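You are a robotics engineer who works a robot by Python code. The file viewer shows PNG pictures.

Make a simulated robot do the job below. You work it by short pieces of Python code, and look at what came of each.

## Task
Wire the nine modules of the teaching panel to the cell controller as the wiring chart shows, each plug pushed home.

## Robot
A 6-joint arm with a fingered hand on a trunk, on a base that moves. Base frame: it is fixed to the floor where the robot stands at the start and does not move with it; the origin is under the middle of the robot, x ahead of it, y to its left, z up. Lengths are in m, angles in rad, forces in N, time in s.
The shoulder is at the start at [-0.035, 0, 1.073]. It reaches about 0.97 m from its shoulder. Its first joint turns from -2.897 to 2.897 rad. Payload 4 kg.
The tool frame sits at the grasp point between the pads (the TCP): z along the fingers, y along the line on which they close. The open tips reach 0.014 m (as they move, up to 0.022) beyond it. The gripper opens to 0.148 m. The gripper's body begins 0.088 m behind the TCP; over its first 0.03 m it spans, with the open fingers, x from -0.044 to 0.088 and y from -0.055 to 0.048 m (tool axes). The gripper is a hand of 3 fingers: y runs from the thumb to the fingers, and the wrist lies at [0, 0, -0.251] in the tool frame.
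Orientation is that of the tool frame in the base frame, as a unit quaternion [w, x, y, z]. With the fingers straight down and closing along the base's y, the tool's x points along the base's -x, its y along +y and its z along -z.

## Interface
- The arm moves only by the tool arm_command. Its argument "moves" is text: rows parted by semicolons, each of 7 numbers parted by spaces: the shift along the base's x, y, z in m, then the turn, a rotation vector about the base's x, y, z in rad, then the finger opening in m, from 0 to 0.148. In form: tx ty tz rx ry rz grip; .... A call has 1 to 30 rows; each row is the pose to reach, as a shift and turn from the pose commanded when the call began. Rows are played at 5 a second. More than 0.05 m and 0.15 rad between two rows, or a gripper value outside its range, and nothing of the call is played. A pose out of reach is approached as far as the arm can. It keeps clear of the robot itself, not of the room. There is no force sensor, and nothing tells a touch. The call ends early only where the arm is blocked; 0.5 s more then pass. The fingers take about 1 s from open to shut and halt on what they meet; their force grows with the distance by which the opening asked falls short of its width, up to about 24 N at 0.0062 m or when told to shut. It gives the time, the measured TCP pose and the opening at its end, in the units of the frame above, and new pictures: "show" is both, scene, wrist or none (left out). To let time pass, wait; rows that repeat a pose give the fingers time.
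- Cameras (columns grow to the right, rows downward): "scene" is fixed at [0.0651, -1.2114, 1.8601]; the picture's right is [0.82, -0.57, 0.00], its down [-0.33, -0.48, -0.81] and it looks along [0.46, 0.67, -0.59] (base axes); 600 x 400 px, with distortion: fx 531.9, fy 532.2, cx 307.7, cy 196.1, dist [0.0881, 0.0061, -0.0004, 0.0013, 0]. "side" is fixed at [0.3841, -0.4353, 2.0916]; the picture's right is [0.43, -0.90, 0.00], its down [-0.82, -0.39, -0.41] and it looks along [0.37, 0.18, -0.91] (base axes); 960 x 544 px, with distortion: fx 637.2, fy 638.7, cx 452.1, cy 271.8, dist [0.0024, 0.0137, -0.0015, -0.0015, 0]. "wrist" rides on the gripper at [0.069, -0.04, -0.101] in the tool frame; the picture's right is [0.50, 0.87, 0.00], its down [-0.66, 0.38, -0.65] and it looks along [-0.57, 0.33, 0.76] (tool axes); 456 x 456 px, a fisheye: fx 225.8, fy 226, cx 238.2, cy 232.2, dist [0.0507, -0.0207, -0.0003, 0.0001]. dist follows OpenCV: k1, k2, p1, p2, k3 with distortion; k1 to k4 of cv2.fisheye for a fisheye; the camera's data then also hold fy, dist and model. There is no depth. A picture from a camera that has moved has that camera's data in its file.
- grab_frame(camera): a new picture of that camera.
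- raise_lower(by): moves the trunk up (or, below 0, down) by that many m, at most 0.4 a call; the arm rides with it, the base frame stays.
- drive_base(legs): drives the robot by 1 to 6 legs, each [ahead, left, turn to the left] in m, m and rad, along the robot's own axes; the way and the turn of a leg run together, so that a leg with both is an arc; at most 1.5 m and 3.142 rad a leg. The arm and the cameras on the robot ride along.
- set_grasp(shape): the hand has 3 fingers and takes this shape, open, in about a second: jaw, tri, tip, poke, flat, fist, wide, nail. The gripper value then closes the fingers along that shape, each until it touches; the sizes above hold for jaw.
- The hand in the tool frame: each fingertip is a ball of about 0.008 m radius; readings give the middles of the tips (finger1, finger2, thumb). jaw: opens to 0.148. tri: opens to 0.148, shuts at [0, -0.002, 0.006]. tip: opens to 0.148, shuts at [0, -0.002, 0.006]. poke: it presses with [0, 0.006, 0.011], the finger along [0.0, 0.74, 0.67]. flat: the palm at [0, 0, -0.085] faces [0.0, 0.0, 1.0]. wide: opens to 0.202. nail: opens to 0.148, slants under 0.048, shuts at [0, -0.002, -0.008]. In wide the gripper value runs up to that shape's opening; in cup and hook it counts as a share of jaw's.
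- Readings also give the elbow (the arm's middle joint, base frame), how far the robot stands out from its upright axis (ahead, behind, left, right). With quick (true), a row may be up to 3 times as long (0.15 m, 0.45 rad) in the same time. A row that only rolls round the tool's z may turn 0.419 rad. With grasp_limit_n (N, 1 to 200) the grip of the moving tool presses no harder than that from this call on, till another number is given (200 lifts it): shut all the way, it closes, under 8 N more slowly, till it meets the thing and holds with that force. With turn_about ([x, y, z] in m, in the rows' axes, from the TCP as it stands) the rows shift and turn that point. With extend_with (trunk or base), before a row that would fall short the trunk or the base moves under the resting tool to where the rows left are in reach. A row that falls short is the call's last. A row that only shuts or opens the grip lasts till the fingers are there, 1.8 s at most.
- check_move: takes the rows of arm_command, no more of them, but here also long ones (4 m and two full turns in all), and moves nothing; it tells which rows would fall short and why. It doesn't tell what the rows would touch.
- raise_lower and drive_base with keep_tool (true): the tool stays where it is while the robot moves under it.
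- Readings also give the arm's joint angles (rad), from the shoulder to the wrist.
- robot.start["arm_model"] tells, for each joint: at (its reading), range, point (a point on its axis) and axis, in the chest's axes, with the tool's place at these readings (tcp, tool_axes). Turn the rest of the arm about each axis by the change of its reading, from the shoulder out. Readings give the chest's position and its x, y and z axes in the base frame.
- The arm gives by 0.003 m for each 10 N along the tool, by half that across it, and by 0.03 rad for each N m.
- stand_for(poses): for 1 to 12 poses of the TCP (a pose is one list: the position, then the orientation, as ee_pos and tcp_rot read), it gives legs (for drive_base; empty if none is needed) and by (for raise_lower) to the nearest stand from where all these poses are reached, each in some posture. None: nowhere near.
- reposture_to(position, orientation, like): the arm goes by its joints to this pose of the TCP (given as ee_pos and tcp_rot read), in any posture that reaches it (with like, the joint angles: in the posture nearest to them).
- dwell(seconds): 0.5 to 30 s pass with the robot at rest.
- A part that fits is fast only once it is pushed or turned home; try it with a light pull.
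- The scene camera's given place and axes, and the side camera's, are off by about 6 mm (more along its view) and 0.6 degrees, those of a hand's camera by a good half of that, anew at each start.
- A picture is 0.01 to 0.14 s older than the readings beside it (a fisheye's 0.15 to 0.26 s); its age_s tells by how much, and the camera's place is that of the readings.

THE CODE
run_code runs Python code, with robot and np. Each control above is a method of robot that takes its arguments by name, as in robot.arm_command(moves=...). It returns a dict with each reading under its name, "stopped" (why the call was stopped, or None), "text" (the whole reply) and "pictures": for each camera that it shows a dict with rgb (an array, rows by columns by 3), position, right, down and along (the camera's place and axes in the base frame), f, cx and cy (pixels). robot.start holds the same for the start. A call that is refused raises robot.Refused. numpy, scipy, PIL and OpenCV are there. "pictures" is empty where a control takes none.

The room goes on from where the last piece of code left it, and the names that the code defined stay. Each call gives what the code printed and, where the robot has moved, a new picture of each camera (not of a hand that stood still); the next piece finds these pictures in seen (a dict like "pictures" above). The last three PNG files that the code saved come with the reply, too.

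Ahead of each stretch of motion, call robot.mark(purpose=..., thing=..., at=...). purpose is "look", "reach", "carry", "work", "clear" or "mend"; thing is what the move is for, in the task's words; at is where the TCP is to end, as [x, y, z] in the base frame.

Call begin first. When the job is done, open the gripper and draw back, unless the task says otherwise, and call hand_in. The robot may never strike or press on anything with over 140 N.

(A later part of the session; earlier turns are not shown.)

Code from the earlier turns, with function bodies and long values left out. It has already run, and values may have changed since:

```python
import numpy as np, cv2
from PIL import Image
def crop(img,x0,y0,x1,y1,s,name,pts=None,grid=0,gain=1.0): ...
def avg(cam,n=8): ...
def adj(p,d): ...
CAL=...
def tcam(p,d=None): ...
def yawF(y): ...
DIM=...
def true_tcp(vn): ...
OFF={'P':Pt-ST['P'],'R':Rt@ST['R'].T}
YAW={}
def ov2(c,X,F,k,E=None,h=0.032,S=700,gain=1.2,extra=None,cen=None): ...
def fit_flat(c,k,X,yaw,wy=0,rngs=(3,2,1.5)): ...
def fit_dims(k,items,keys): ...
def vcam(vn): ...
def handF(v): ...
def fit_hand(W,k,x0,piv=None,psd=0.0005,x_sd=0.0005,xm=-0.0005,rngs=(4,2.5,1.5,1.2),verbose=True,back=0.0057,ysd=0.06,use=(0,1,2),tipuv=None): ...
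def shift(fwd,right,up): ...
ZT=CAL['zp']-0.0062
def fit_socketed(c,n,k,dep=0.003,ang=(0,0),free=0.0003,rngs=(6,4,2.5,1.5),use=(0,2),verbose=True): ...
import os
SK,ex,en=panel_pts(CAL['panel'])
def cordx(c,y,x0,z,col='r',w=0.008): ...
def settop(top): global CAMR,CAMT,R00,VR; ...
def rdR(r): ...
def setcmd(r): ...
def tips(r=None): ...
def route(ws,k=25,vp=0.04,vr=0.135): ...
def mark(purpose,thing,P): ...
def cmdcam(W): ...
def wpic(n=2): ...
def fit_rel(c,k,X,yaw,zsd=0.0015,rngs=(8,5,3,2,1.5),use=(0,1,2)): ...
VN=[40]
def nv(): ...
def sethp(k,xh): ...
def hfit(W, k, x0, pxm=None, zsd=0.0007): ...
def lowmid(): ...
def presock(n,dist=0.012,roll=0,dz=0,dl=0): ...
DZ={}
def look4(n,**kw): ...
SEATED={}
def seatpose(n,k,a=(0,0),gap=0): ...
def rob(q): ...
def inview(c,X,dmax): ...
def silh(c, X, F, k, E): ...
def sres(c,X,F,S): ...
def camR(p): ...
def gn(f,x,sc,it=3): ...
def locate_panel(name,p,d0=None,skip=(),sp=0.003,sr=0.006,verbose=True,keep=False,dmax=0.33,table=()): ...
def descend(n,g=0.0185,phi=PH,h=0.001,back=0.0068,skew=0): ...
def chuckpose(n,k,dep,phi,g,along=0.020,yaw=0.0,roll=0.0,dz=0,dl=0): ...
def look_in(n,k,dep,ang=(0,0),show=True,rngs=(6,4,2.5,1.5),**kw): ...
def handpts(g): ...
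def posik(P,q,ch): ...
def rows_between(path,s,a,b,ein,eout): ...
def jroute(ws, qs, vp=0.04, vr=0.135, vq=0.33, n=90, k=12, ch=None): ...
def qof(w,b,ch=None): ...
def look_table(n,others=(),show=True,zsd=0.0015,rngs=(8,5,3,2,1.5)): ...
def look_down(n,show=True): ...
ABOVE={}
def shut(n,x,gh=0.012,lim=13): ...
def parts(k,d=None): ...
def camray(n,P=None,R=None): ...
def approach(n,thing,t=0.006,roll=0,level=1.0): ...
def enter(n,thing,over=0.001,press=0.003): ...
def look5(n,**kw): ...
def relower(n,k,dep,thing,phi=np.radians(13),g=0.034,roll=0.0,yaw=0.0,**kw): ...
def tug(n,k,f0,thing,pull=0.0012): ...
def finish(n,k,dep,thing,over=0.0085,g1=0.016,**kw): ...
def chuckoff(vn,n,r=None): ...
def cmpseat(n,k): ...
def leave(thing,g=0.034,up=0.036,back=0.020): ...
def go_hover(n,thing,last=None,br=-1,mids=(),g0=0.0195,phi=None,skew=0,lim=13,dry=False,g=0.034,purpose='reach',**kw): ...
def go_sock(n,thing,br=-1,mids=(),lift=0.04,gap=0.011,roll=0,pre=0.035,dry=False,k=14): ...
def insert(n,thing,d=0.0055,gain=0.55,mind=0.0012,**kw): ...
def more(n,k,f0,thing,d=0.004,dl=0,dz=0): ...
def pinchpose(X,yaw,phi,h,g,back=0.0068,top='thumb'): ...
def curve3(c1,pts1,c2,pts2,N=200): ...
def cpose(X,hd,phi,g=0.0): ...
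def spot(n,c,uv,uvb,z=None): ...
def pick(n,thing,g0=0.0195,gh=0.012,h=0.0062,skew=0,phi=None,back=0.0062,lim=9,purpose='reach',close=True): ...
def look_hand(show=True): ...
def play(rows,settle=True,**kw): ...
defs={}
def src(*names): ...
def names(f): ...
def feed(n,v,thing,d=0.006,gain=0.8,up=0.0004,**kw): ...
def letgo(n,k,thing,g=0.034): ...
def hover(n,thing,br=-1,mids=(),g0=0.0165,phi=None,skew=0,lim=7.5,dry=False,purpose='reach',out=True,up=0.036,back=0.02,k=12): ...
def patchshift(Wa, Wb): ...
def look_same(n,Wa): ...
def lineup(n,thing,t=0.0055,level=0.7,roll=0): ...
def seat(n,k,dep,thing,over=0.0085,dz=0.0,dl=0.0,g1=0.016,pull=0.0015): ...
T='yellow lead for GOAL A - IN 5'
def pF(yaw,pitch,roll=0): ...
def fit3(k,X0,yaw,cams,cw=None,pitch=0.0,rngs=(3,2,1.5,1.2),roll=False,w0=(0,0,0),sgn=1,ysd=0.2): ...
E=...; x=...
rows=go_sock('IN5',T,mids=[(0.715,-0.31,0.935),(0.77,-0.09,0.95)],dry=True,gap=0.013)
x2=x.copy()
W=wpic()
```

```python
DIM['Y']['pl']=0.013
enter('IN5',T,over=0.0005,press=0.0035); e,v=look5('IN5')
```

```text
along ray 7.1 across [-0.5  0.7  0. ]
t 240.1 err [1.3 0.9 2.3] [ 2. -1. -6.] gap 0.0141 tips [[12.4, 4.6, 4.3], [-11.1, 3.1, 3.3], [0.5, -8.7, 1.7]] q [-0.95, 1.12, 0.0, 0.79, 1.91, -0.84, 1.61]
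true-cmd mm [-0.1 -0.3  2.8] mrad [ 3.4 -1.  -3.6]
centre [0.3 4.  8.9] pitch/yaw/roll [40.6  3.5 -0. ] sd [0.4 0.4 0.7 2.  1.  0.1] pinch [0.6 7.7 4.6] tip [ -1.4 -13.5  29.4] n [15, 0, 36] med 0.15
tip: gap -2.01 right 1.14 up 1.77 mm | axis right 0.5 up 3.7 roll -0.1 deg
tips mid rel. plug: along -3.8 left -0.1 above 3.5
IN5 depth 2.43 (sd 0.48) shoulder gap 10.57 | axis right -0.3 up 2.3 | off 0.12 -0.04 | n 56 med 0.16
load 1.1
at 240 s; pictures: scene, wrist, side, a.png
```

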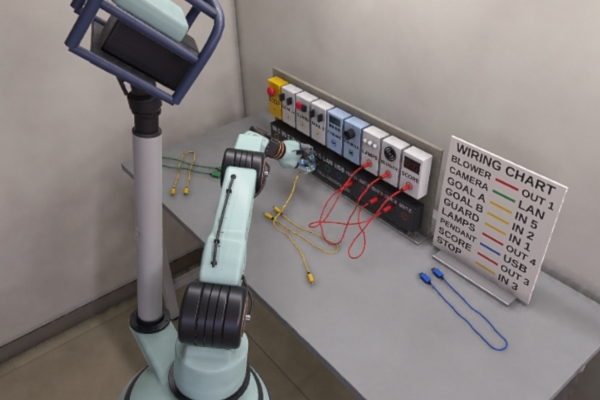

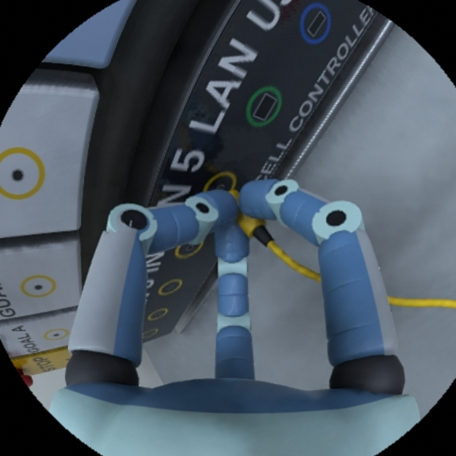

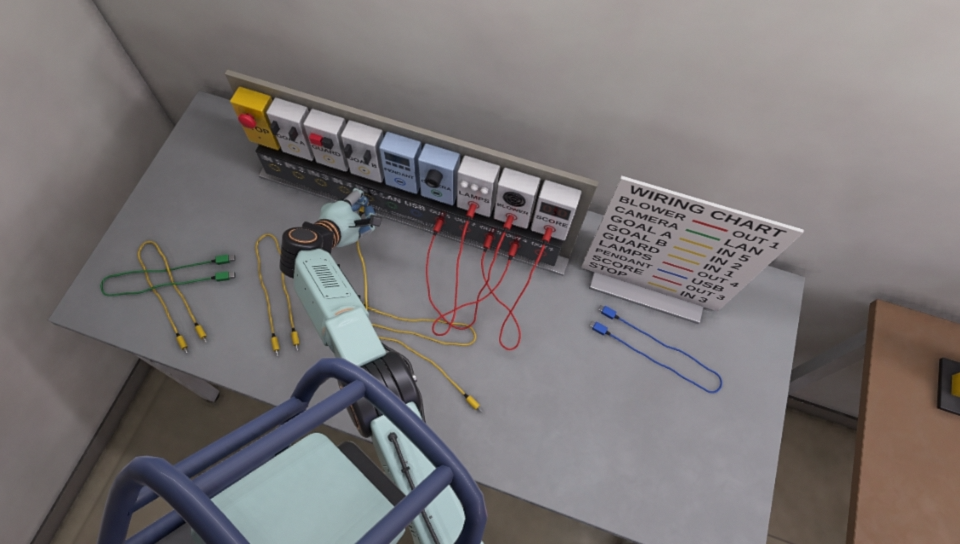

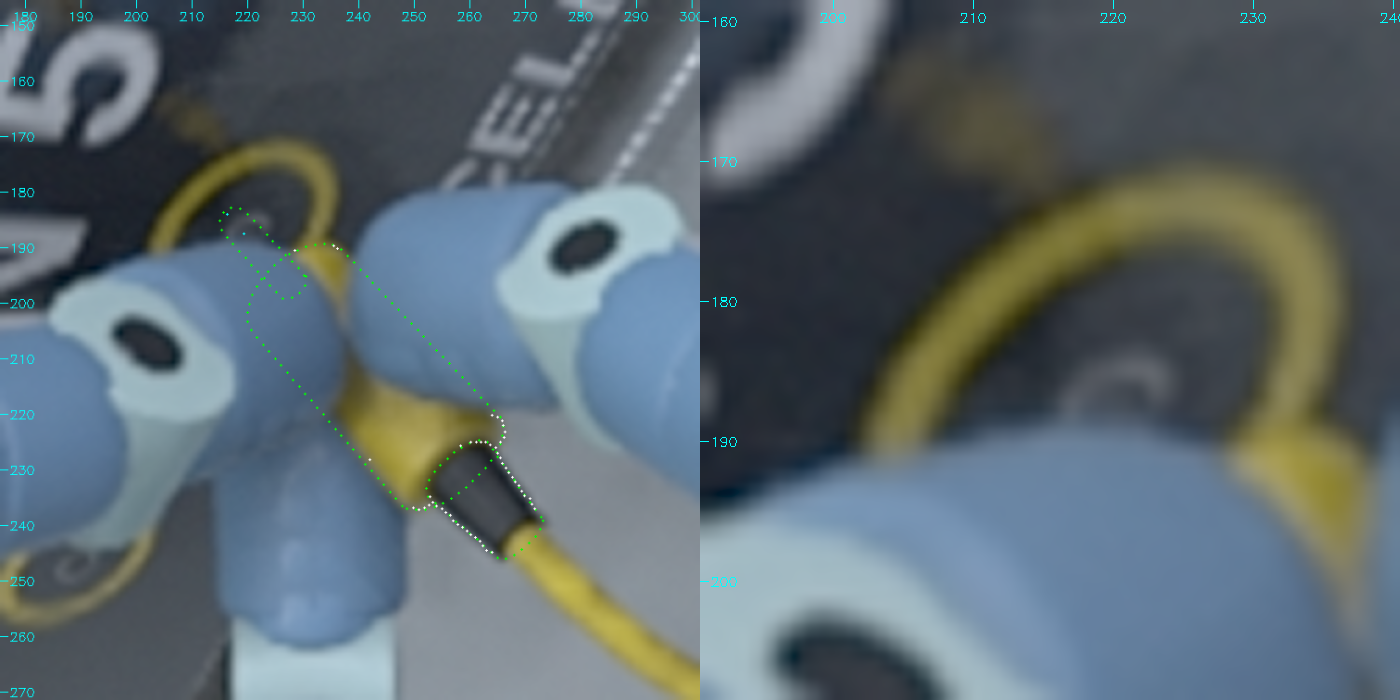

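```python
feed('IN5',v,T,d=0.0075,gain=0.5,up=0.0,grasp_limit_n=9); e,v=look5('IN5')
```

```text
t 241.3 err [-1.   0.7  2.9] [ 2. -0. -4.] gap 0.014 tips [[11.4, 3.3, 4.4], [-11.5, 3.6, 4.1], [-0.4, -7.3, 1.3]] q [-0.94, 1.14, 0.0, 0.74, 1.94, -0.85, 1.57]
true-cmd mm [-1.4 -0.2  3.1] mrad [ 2.4  0.9 -3.1]
centre [-0.1  5.6  9.6] pitch/yaw/roll [39.2  3.2 -0. ] sd [0.4 0.4 0.7 1.6 0.8 0.1] pinch [0.2 9.2 5.2] tip [ -1.6 -11.4  30.5] n [22, 0, 39] med 0.22
tip: gap -7.86 right 0.54 up 0.24 mm | axis right 0.7 up 2.2 roll -0.0 deg
tips mid rel. plug: along -2.8 left 0.1 above 5.0
IN5 depth 7.94 (sd 0.41) shoulder gap 5.06 | axis right 0.6 up 2.5 | off 0.26 -0.04 | n 63 med 0.21
load 2.4
at 241 s; pictures: scene, wrist, side, a.png
```

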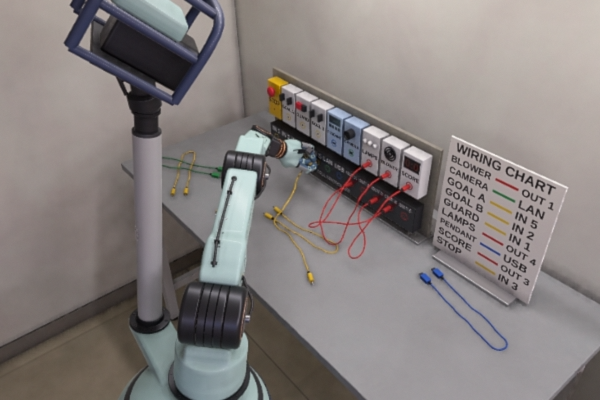

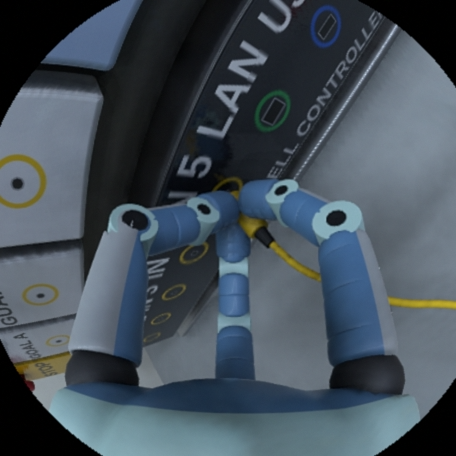

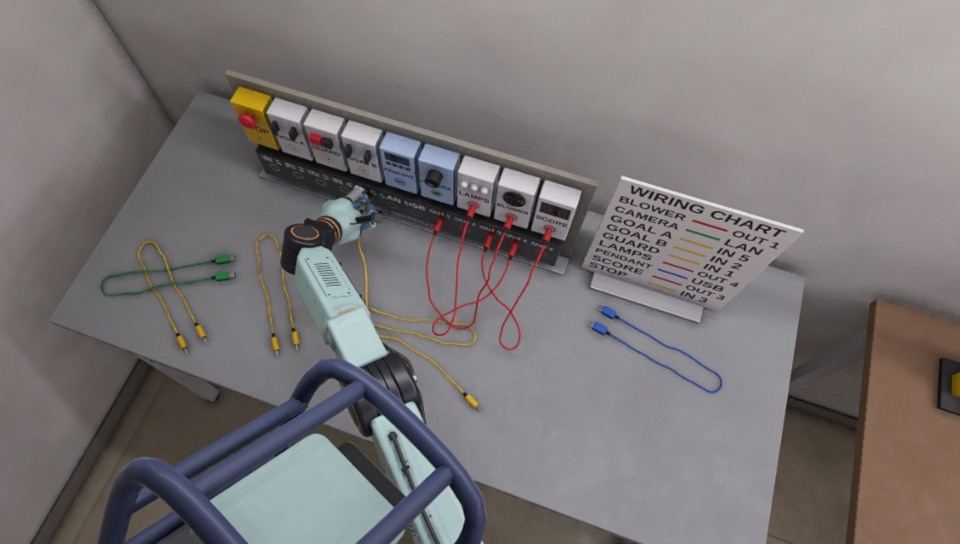

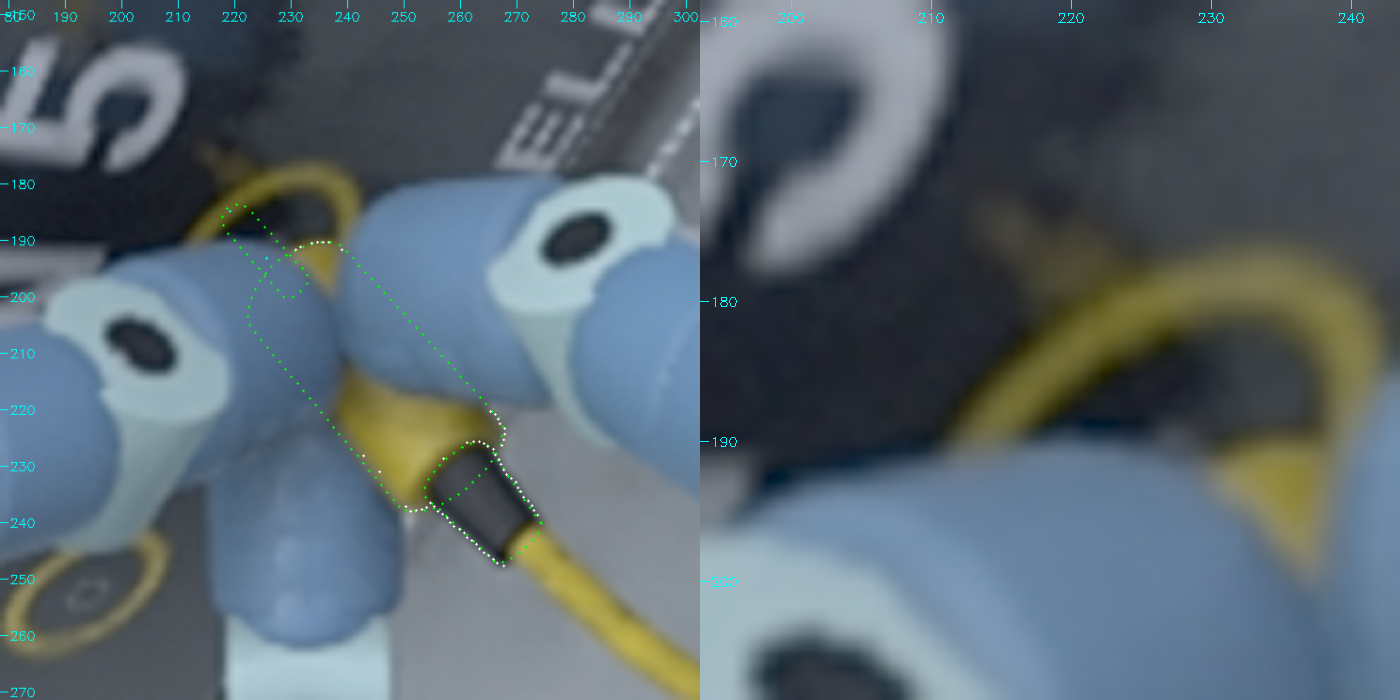

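```python
open('lib33.py','w').write('''
HOME={'R':0.0096}
def regrip(n,k,dep,thing,along=0.0335,**kw):
    v,err=relower(n,k,dep,thing+' (grip behind the body to press home)',g=0.030,along=along,**kw); Pt,Rt=true_tcp('W%d'%VN[0])
    l=-(Pt+Rt@np.array([0,0,0.004])-SK[n])@en-DIM[k]['pl']+v[0]; return v,np.r_[err,l-along]
def press(n,k,dep,err,thing,over=0.0113,g1=0.014,pull=0.003):
    f0=OFF['P']@en; d=DIM[k]['pl']-dep+over; S0=shift(np.clip(err[2],-0.003,0.003),-err[0],-err[1])
    rows=[(S0[0],S0[1],g1),(S0[0],S0[1],0.0)]+[(S0[0]+en*d*t,S0[1],0.0) for t in (0.25,0.55,0.8,1.0,1.0)]
    mark('work',thing,rows[-1][0]); play(rows,grasp_limit_n=200); robot.grab_frame(camera='wrist')
    v=look_in(n,k,DIM[k]['pl'],rngs=(5,3,2,1.5)); print('load mm %.1f'%((f0-OFF['P']@en)*1e3))
    if k not in HOME or HOME[k]-v[0]>0.0009: print('CHECK: not known to be home'); return v,f0
    return tug(n,k,f0,thing,pull),f0
def finish2(n,k,dep,thing,over=0.0113,g1=0.014,**kw):
    v,err=regrip(n,k,dep,thing,**kw)
    if v[0]<0.002 or np.abs(err[:2]).max()>0.003 or np.abs(v[1:3]).max()>0.2: raise RuntimeError('check the plug')
    os.replace('a.png','b.png'); return press(n,k,v[0],err,thing,over=over,g1=g1)
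''')
exec(open('lib33.py').read())
v,f0=finish2('IN5','Y',0.0079,T)
```

```text
adjust 0
rows 4 clear table/panel/chart/wall [0.045 0.004 0.408 0.568]
 margin 0.68 max dq [0.01 0.03 0.   0.16 0.25 0.08 0.25] end q [-0.98  1.14  0.    1.09  1.14 -1.    2.33]
t 243.5 err [0.8 1.2 1.9] [ 5. -2. -6.] gap 0.0306 tips [[20.3, 10.6, 4.5], [-19.6, 11.1, 5.8], [0.3, -23.0, 6.1]] q [-0.98, 1.15, 0.0, 1.08, 1.15, -1.0, 2.32]
true-cmd mm [-0.1  0.3  1.7] mrad [ 0.1  7.  -2.2]
IN5 depth 7.22 (sd 0.72) shoulder gap 5.78 | axis right -1.2 up 2.0 | off 0.16 -0.06 | n 81 med 0.16
   in hand [ 0.8 -5.1 24.3] [15.4  1.3  0. ]
chuck off axis right/up [-0.3 -1.3] behind shoulder 34.9
t 246.1 err [-7.7  1.8  3.5] [ 1.  3. -6.] gap 0.0086 tips [[10.1, 6.6, 5.2], [-7.9, 5.7, 5.3], [-0.2, -10.4, 5.7]] q [-0.97, 1.17, 0.0, 1.02, 1.17, -0.98, 2.28]
true-cmd mm [-12.8   0.5   2.6] mrad [ 0.2  1.7 -3.1]
IN5 depth 12.58 (sd 0.91) shoulder gap 0.42 | axis right -9.1 up 7.1 | off -0.03 0.03 | n 19 med 0.37
   in hand [ 3.7 -1.8 24.9] [20.1  9.1  1.1]
load mm 12.7
CHECK: not known to be home
at 246 s; pictures: scene, wrist, side, b.png, a.png
```

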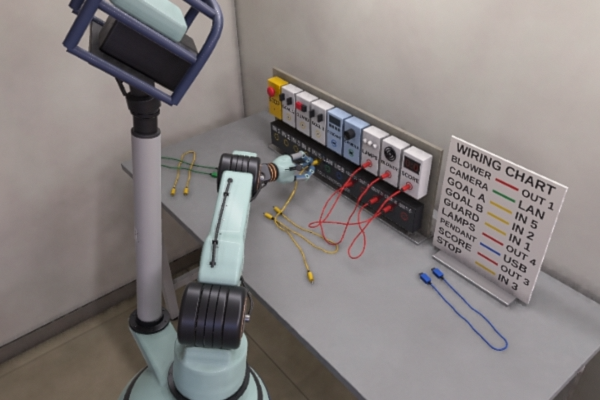

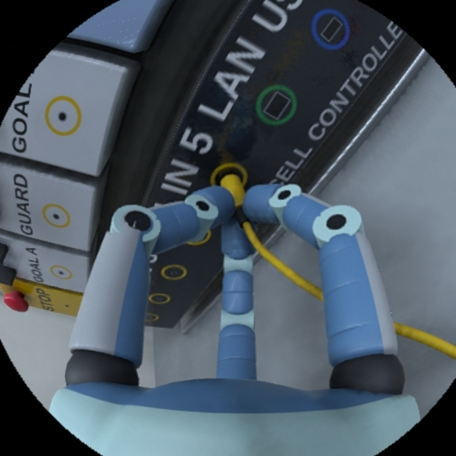

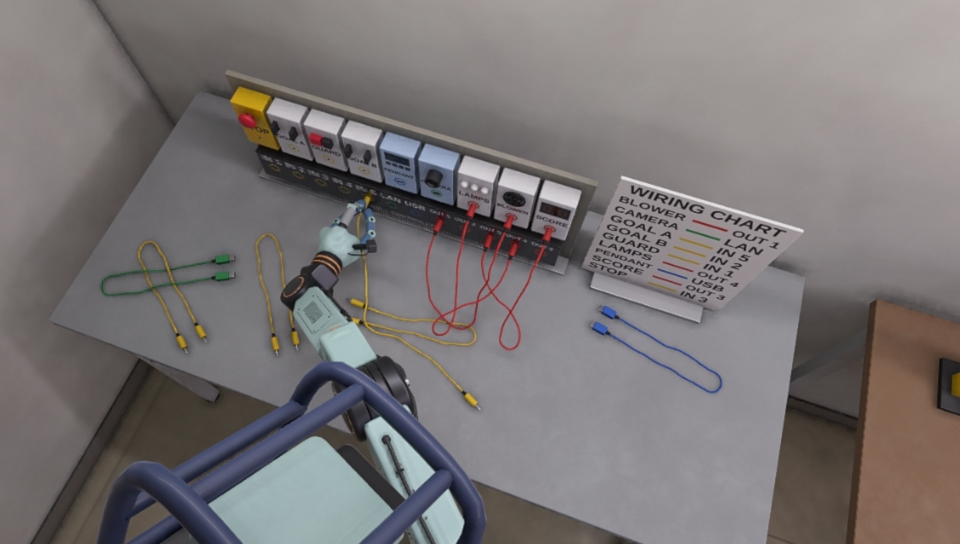

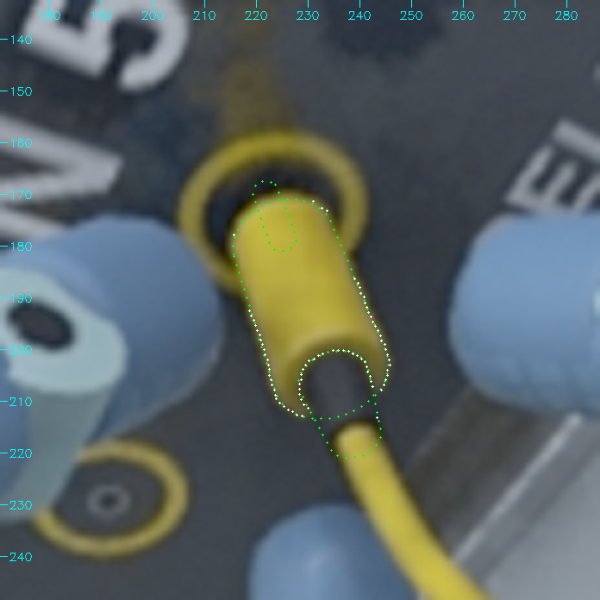

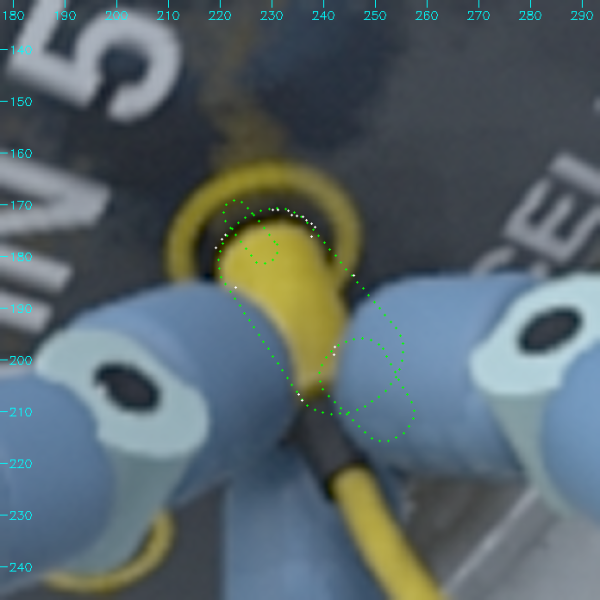

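```python
s=defs['find_edges'][1]
s=s.replace("if j==0: good=isbody(ci,k) and not isbody(co,k)","if j==0: good=isbody(ci,k) and chroma(ci,k)>15 and (not isbody(co,k) or chroma(co,k)<0.45*chroma(ci,k))")
s=s.replace("if fish and (isfinger(ci)","if j==0 and k=='Y' and chroma(p[max(m+2-w-4,0)],k)>2.0*chroma(ci,k): good=False\n                if fish and (isfinger(ci)")
s='''def chroma(c,k):
    r,g,b=c[...,0],c[...,1],c[...,2]
    return {'R':r-(g+b)/2,'Y':(r+g)/2-b,'G':g-(r+b)/2,'B':b-(r+g)/2}[k]
'''+s
open('lib34.py','w').write(s); exec(s)
ims=[]
for j,dp in ((VN[0]-1,0.0075),(VN[0],0.010)):
    c=vcam('W%d'%j); X,F,E,v=fit_socketed(c,'IN5','Y',dep=dp,rngs=(3,2,1.5)); ims.append(ov2(c,X,F,'Y',E,S=700,gain=1.5,h=0.03))
Image.fromarray(np.hstack(ims)).save('a.png')
S=adj(avg('side',6),CAL['S']); C=adj(avg('scene',6),CAL['C']); ims=[]
for c in (S,C):
    for dp in (0.010,0.013):
        X,F=seatpose('IN5','Y'); ims.append(ov2(c,X-en*(0.013-dp),F,'Y',None,S=350,gain=1.5,h=0.03))
Image.fromarray(np.hstack(ims)).save('b.png')
```

```text
IN5 depth 7.95 (sd 0.54) shoulder gap 5.05 | axis right -0.4 up 2.9 | off 0.23 0.01 | n 113 med 0.15
IN5 depth 9.05 (sd 0.83) shoulder gap 3.95 | axis right -1.5 up -0.2 | off 0.08 -0.09 | n 30 med 0.09
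at 246 s; pictures: a.png, b.png
```

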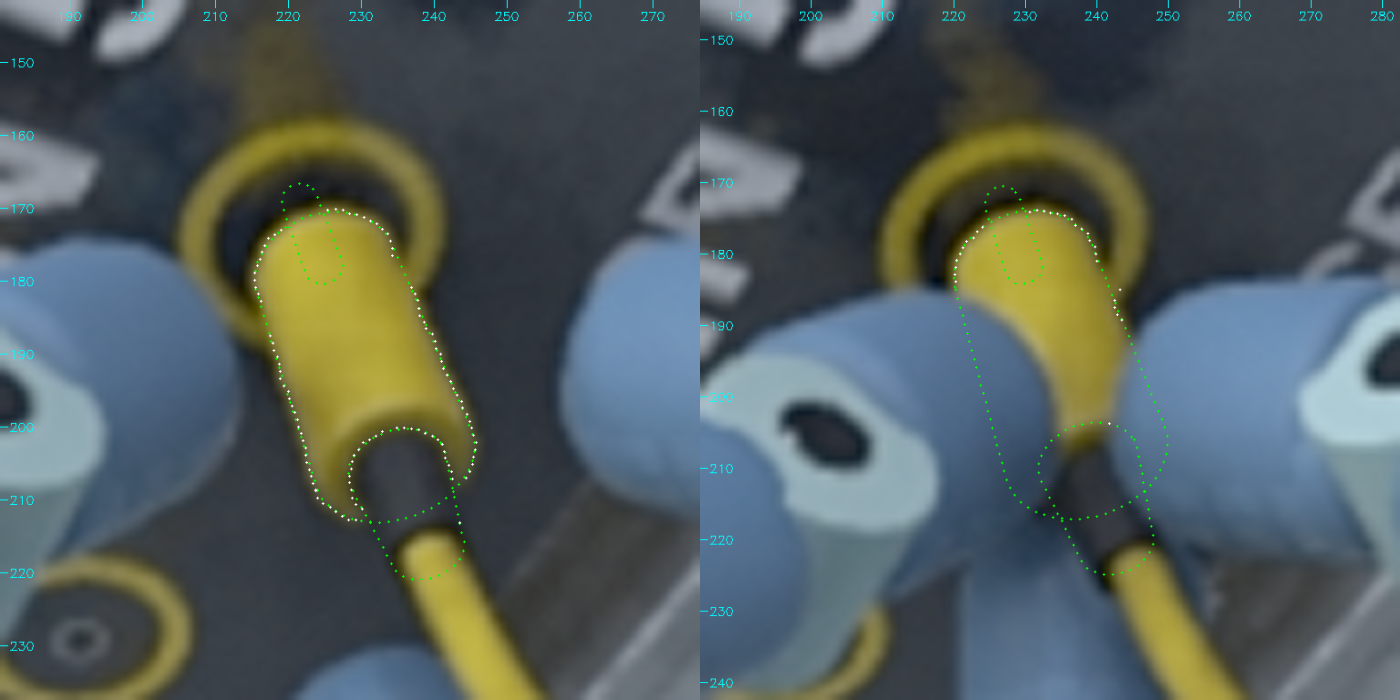

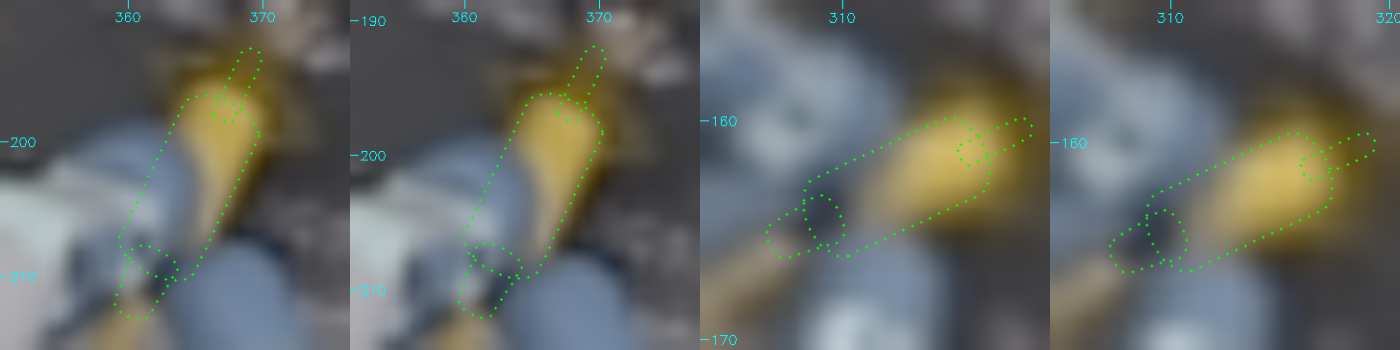

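```python
B=shift(-0.0085-0.003,0,0); mark('work',T+' (light pull)',B[0]); play([B]); robot.grab_frame(camera='wrist')
v=look_in('IN5','Y',0.013,rngs=(3,2,1.5)); print('pull mm %.1f'%((OFF['P']@en-f0)*1000))
```

```text
t 246.7 err [2.  2.2 2.7] [ 4. -3. -6.] gap 0.0072 tips [[10.4, 5.3, 5.2], [-8.4, 6.1, 5.8], [0.0, -11.4, 6.0]] q [-0.97, 1.16, 0.0, 1.05, 1.16, -0.99, 2.3]
true-cmd mm [0.4 0.1 2.4] mrad [ 2.7  0.5 -4.3]
IN5 depth 13.26 (sd 0.57) shoulder gap -0.26 | axis right -0.5 up 3.8 | off 0.19 -0.18 | n 34 med 0.12
   in hand [-0.  -2.3 23.5] [16.8  0.7 -0.1]
pull mm 0.5
at 247 s; pictures: scene, wrist, side, a.png
```

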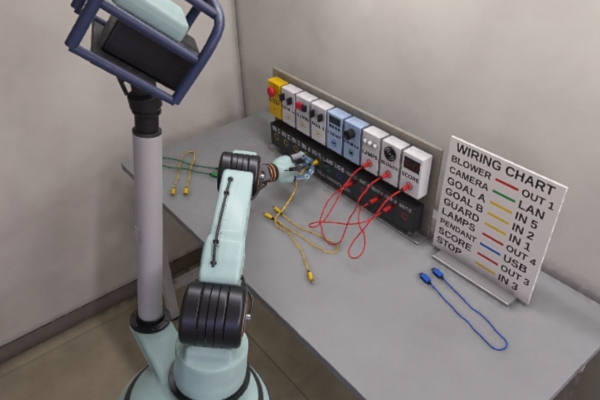

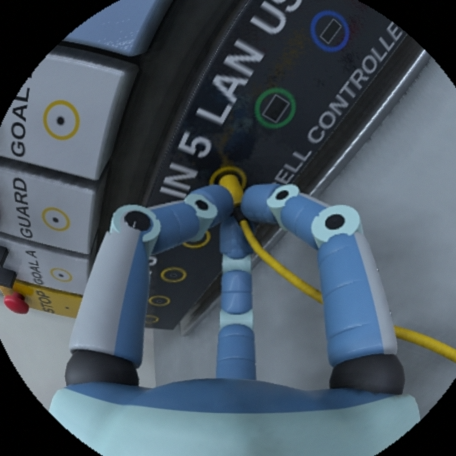

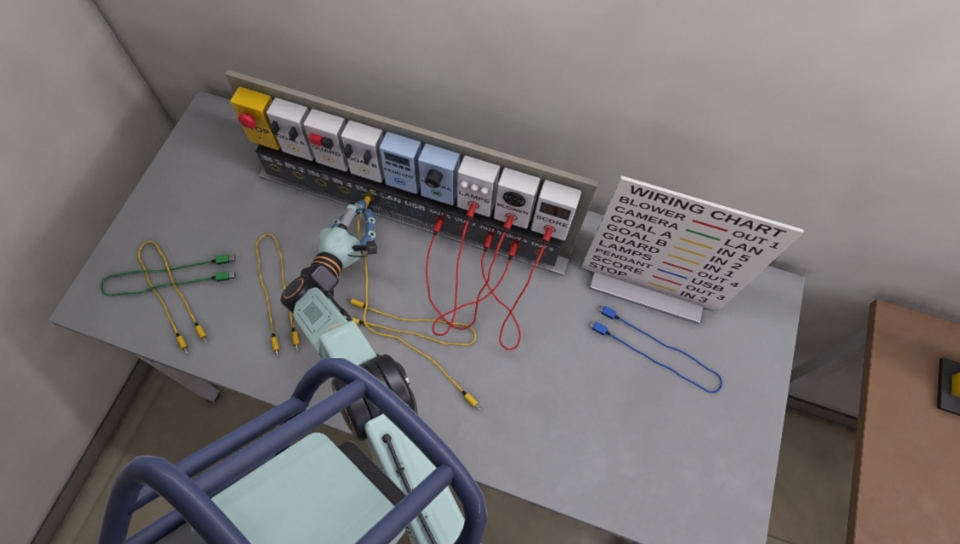

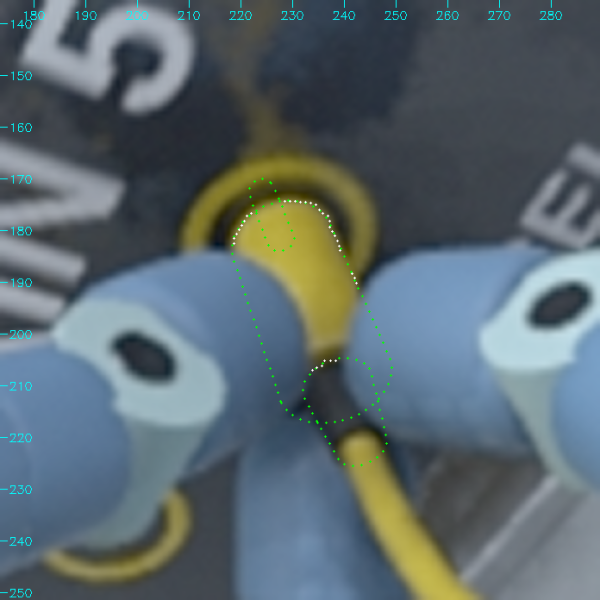

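```python
HOME['Y']=0.0133
v=letgo('IN5','Y',T,g=0.03); SEATED['IN5']='Y'
DIM['B'].update(Wd=0.017,H=0.010)
T='blue lead for PENDANT - USB'
S=adj(avg('side',6),CAL['S']); C=adj(avg('scene',6),CAL['C'])
CAL['Ba'][2]=CAL['Bb'][2]=ZT+0.0048
items,Es=fit_dims('B',[(c_,CAL[n].copy(),YAW[n]) for n in ('Ba','Bb') for c_ in (S,C)],['L','Wd','H','pl'])
print([(np.round(X,4),round(np.degrees(y),1)) for c_,X,y in items])
Image.fromarray(np.hstack([ov2(c_,X,yawF(y),'B',E,S=350,h=0.03) for (c_,X,y),E in zip(items,Es)])).save('m.png')
rows=hover('Bb',T,br=1,mids=[(0.81,-0.03,0.99),(0.78,-0.28,1.04),(0.85,-0.50,0.99)],g0=0.022,dry=True)
print([round(float(np.degrees(np.arctan2(r_[1][1,2],r_[1][0,2])))) for r_ in rows])
```

```text
t 247.6 err [3.  0.6 3.9] [ 2. -1. -6.] gap 0.0302 tips [[19.1, 10.9, 6.0], [-18.3, 11.3, 6.2], [-0.2, -23.2, 5.4]] q [-0.97, 1.16, 0.0, 1.04, 1.16, -0.98, 2.29]
true-cmd mm [-0.4  0.   2.7] mrad [ 2.4  0.4 -4.9]
IN5 depth 13.48 (sd 0.55) shoulder gap -0.48 | axis right 0.0 up 3.0 | off 0.12 -0.13 | n 51 med 0.09
   in hand [-0.2 -2.2 23.5] [16.   0.3 -0.1]
B {'L': 26.35, 'Wd': 17.16, 'H': 9.97, 'pl': 9.14} 0.12272129977271362
[(array([ 0.9496, -0.5333,  0.8257]), np.float64(82.7)), (array([ 0.9496, -0.5334,  0.8257]), np.float64(82.1)), (array([ 0.9081, -0.5284,  0.8257]), np.float64(83.0)), (array([ 0.9079, -0.5283,  0.8257]), np.float64(82.0))]
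crossing at row 11 q6 -0.025 -> 0.072 q5,q7 [1.08 1.68]
rows 25 clear [0.019 0.025 0.057 0.58 ] margin 0.39 min|q6| 0.00 end q [0.37 0.88 0.   1.32 0.99 1.29 0.78]
[[-0.97  1.15  0.    1.07  1.15 -0.99  2.31]
 [-1.    1.05  0.    1.18  1.16 -1.01  2.31]
 [-0.91  0.51  0.    1.75  1.12 -0.43  1.94]
 [-0.43  0.01  0.    2.18  1.07  0.15  1.57]
 [ 0.2   0.24  0.    1.94  1.02  0.74  1.2 ]
 [ 0.37  0.82  0.    1.33  0.98  1.32  0.82]
 [ 0.37  0.88  0.    1.32  0.99  1.29  0.78]]
[(0.9, 0.029, 0.907), (0.883, 0.023, 0.93), (0.867, 0.013, 0.945), (0.852, 0.002, 0.957), (0.837, -0.01, 0.969), (0.821, -0.025, 0.982), (0.808, -0.055, 0.994), (0.803, -0.092, 1.002), (0.798, -0.129, 1.01), (0.794, -0.166, 1.017), (0.789, -0.203, 1.025), (0.784, -0.245, 1.033), (0.784, -0.282, 1.036), (0.792, -0.317, 1.031), (0.803, -0.352, 1.024), (0.814, -0.387, 1.016), (0.825, -0.421, 1.008), (0.836, -0.456, 1.0), (0.848, -0.489, 0.989), (0.862, -0.514, 0.967), (0.875, -0.529, 0.944), (0.886, -0.543, 0.921), (0.897, -0.556, 0.894), (0.901, -0.561, 0.87), (0.902, -0.562, 0.858)]
elev [13, 16, 20, 25, 29, 33, 37, 39, 42, 43, 45, 46, 47, 49, 50, 51, 52, 52, 52, 50, 47, 43, 40, 38, 38]
[6, 8, 12, 16, 21, 26, 31, 33, 35, 37, 38, 39, 40, 41, 42, 43, 45, 48, 52, 60, 68, 75, 80, 82, 82]
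at 248 s; pictures: scene, wrist, side, a.png, m.png
```

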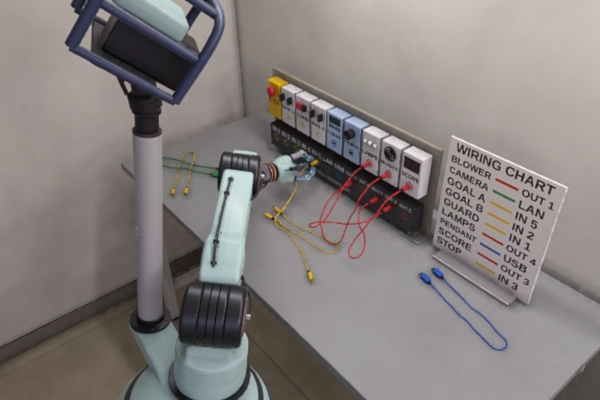

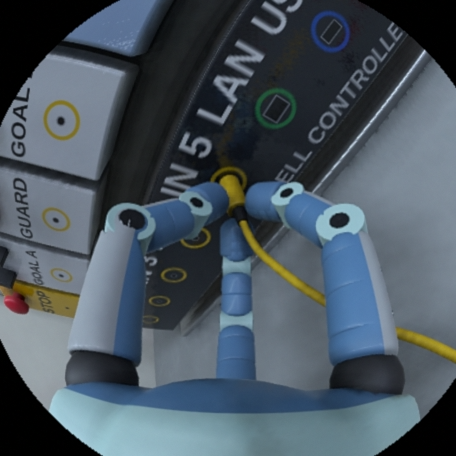

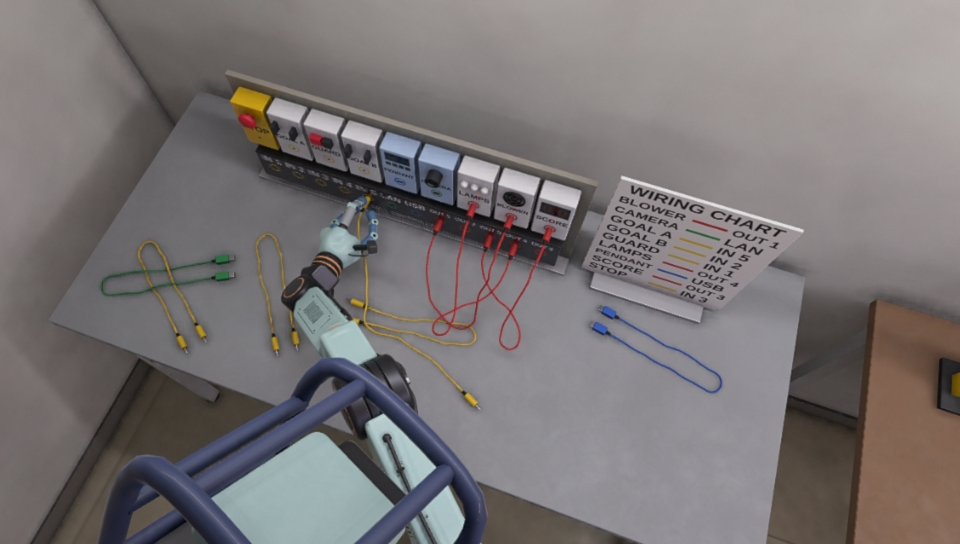

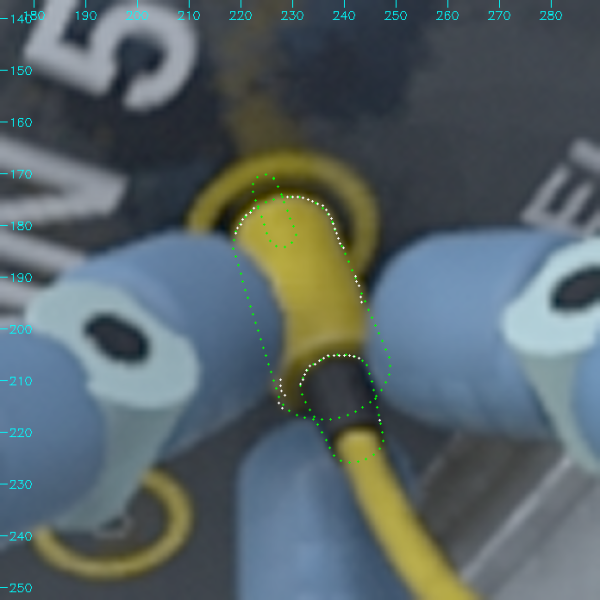

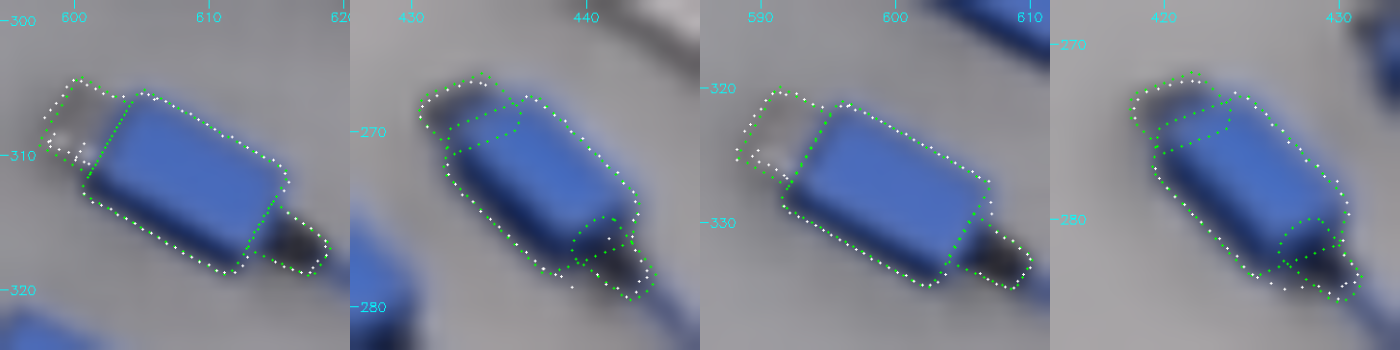

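```python
CAL['Bb']=np.array([0.9080,-0.5284,ZT+0.0047]); YAW['Bb']=np.radians(82.5); CAL['Ba']=np.array([0.9496,-0.5333,ZT+0.0047]); YAW['Ba']=np.radians(82.4)
DZ['B']=-0.0015; ABOVE['B']=0.0047
hover('Bb',T,br=1,mids=[(0.81,-0.03,0.99),(0.78,-0.28,1.04),(0.85,-0.50,0.99)],g0=0.0225)
look_table('Bb')
```

```text
crossing at row 11 q6 -0.025 -> 0.072 q5,q7 [1.08 1.68]
rows 25 clear [0.019 0.025 0.055 0.58 ] margin 0.39 min|q6| 0.01 end q [0.37 0.89 0.   1.3  0.98 1.3  0.79]
t 253.4 err [1.9 1.2 2.5] [ 1.  0. -2.] gap 0.0229 tips [[16.9, 10.3, 5.4], [-16.7, 10.5, 6.7], [0.6, -19.9, 5.7]] q [0.36, 0.88, 0.0, 1.3, 0.98, 1.3, 0.79]
W118 sd [3. 3. 3. 6. 6. 6.] {} med 0.00
true-cmd mm [1.3 2.4 2.7] mrad [ 0.4  1.3 -4.2]
W118 Bb shift [ 0.2 -0.8  1.4] yaw 83.4 (was 82.5) sd [ 0.4  0.7  0.8 11.8] med 0.30 94
at 253 s; pictures: scene, wrist, side, a.png
```

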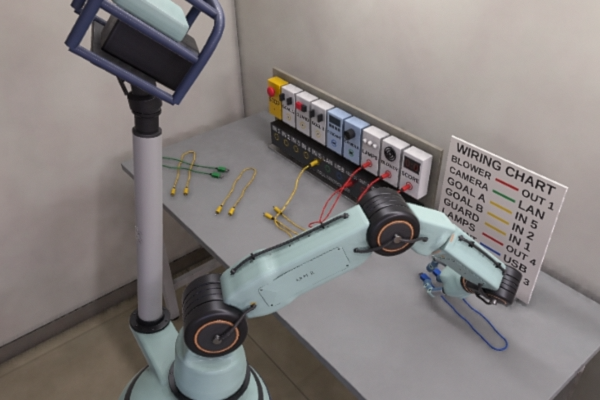

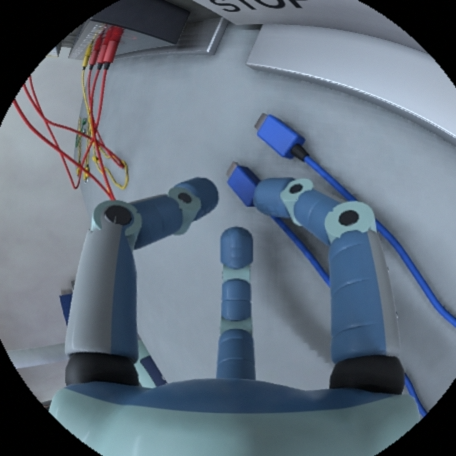

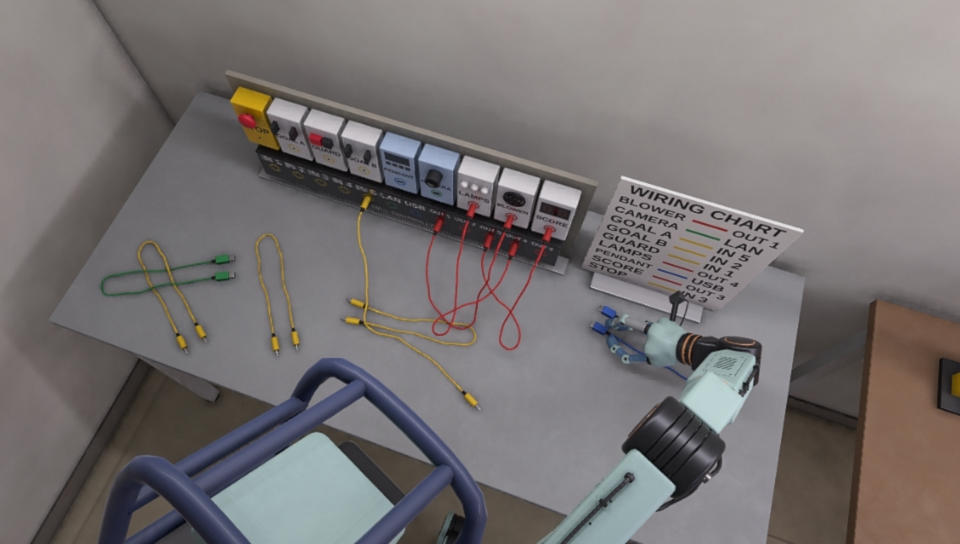

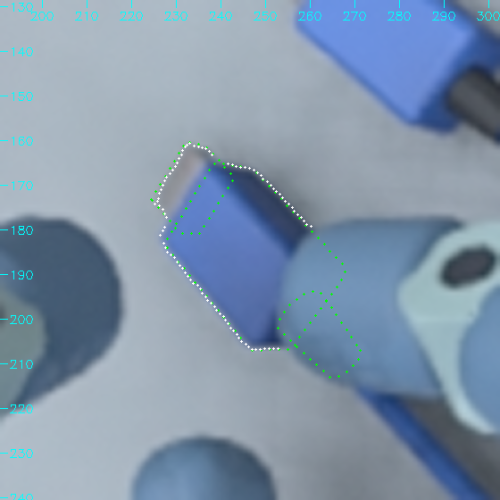

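```python
c=vcam('W%d'%VN[0]); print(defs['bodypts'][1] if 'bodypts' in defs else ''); 
its=[]
for n in ('Ba','Bb'):
    X,y_,E,m_=fit_flat(c,'B',CAL[n],YAW[n],rngs=(6,4,2.5,1.5)); its.append((c,X,y_)); print(n,np.round(X,4),np.degrees(y_),m_)
items,Es=fit_dims('B',its,['L','Wd','H','pl','pw','bl','b0','b1'])
print([(np.round(X,4),round(np.degrees(y),1)) for c_,X,y in items])
Image.fromarray(np.hstack([ov2(c_,X,yawF(y),'B',E,S=700,h=0.03) for (c_,X,y),E in zip(items,Es)])).save('m.png')
crop(c['rgb'],245,103,315,173,12,'c.png',grid=10,gain=1.3)
```

```text
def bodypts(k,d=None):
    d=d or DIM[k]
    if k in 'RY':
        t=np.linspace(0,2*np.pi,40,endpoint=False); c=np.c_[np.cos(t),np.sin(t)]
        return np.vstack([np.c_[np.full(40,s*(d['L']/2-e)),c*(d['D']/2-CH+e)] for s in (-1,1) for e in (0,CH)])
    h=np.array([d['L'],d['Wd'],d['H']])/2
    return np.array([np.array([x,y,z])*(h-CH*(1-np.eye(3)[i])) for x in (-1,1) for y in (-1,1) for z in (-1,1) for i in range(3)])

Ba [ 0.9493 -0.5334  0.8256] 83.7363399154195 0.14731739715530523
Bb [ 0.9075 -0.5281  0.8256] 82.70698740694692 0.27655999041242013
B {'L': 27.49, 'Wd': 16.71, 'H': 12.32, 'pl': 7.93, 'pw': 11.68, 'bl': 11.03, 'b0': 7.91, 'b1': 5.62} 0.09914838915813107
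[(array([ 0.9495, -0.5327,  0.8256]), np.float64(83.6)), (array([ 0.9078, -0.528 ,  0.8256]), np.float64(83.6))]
at 253 s; pictures: m.png, c.png
```

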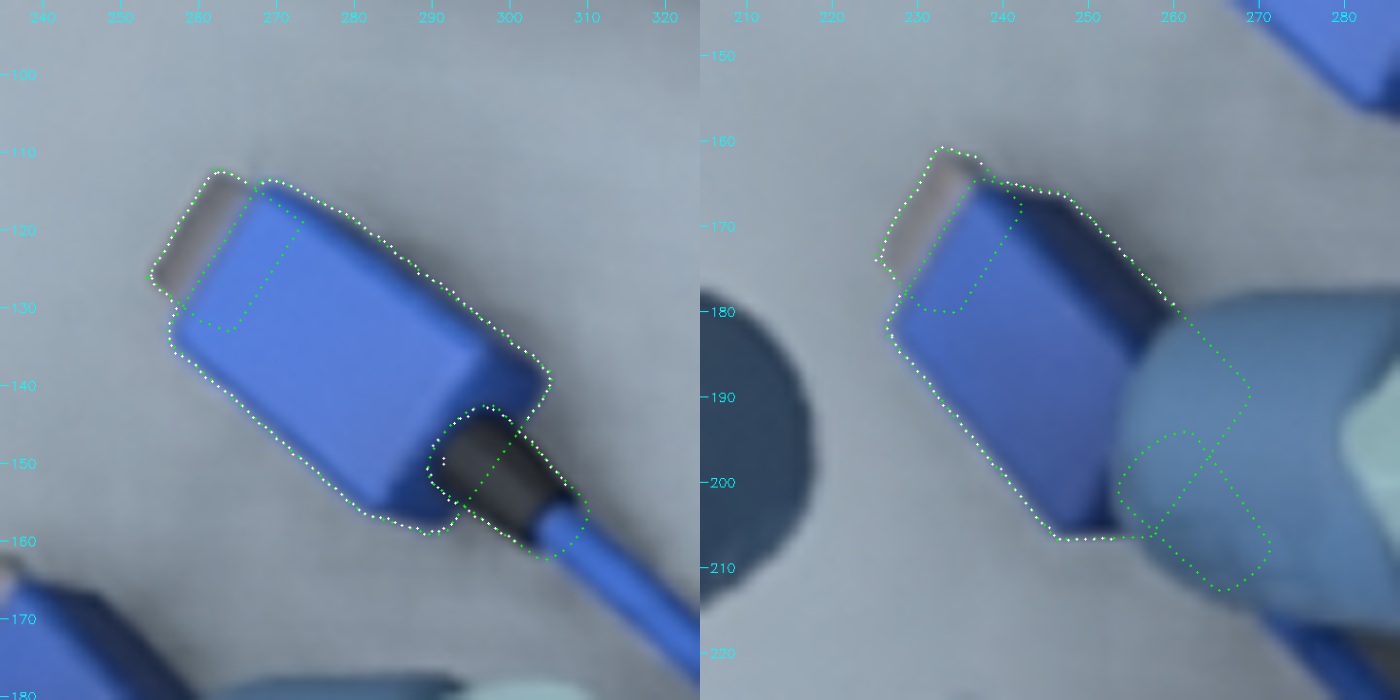

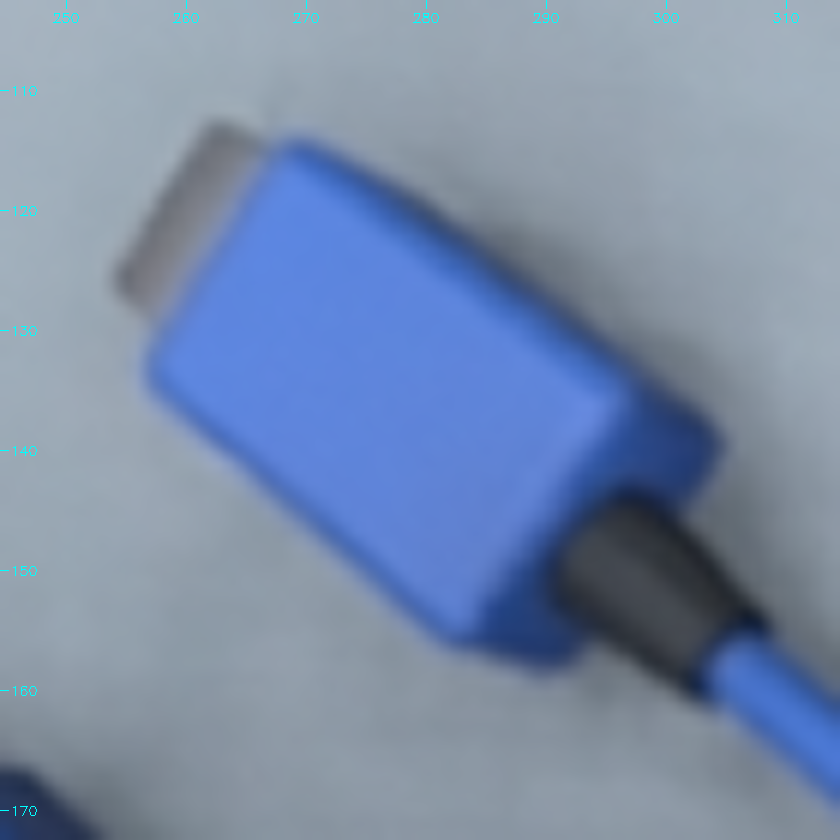

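```python
DIM['B'].update(L=0.0275,Wd=0.0167,H=0.0122,pl=0.008,pw=0.0118,bl=0.0098,b0=0.0079,b1=0.0056)
DZ['B']=-0.0004; ABOVE['B']=0.0037
for n in ('Ba','Bb'): CAL[n][2]=ZT+0.0058
look_table('Bb'); print(OFF['P'])
x=pick('Bb',T,g0=0.022,gh=0.015,h=0.003,lim=7.5,close=False)
```

```text
W119 sd [3. 3. 3. 6. 6. 6.] {} med 0.00
true-cmd mm [1.3 2.4 2.7] mrad [ 0.4  1.3 -4.2]
W119 Bb shift [-0.3  1.  -0.8] yaw 83.8 (was 83.4) sd [ 0.3  0.6  0.7 10.5] med 0.10 95
[0.0013 0.0024 0.0034]
t 254.9 err [ 0.6 -0.4  4.3] [ 0. -2. -2.] gap 0.0216 tips [[16.7, 5.7, 4.7], [-16.2, 5.6, 5.0], [0.3, -18.5, 5.8]] q [0.32, 0.92, 0.0, 1.29, 1.0, 1.27, 0.77]
deflection 4.7
grip fit [-0.6  4.6 12.4] [38.7 -0.3 -0.1] pivot [-0.6  8.1  8. ] n 84 med 0.12
tips mid rel. plug: along -6.6 left -0.9 above 3.9
at 255 s; pictures: scene, wrist, side, a.png, d.png
```

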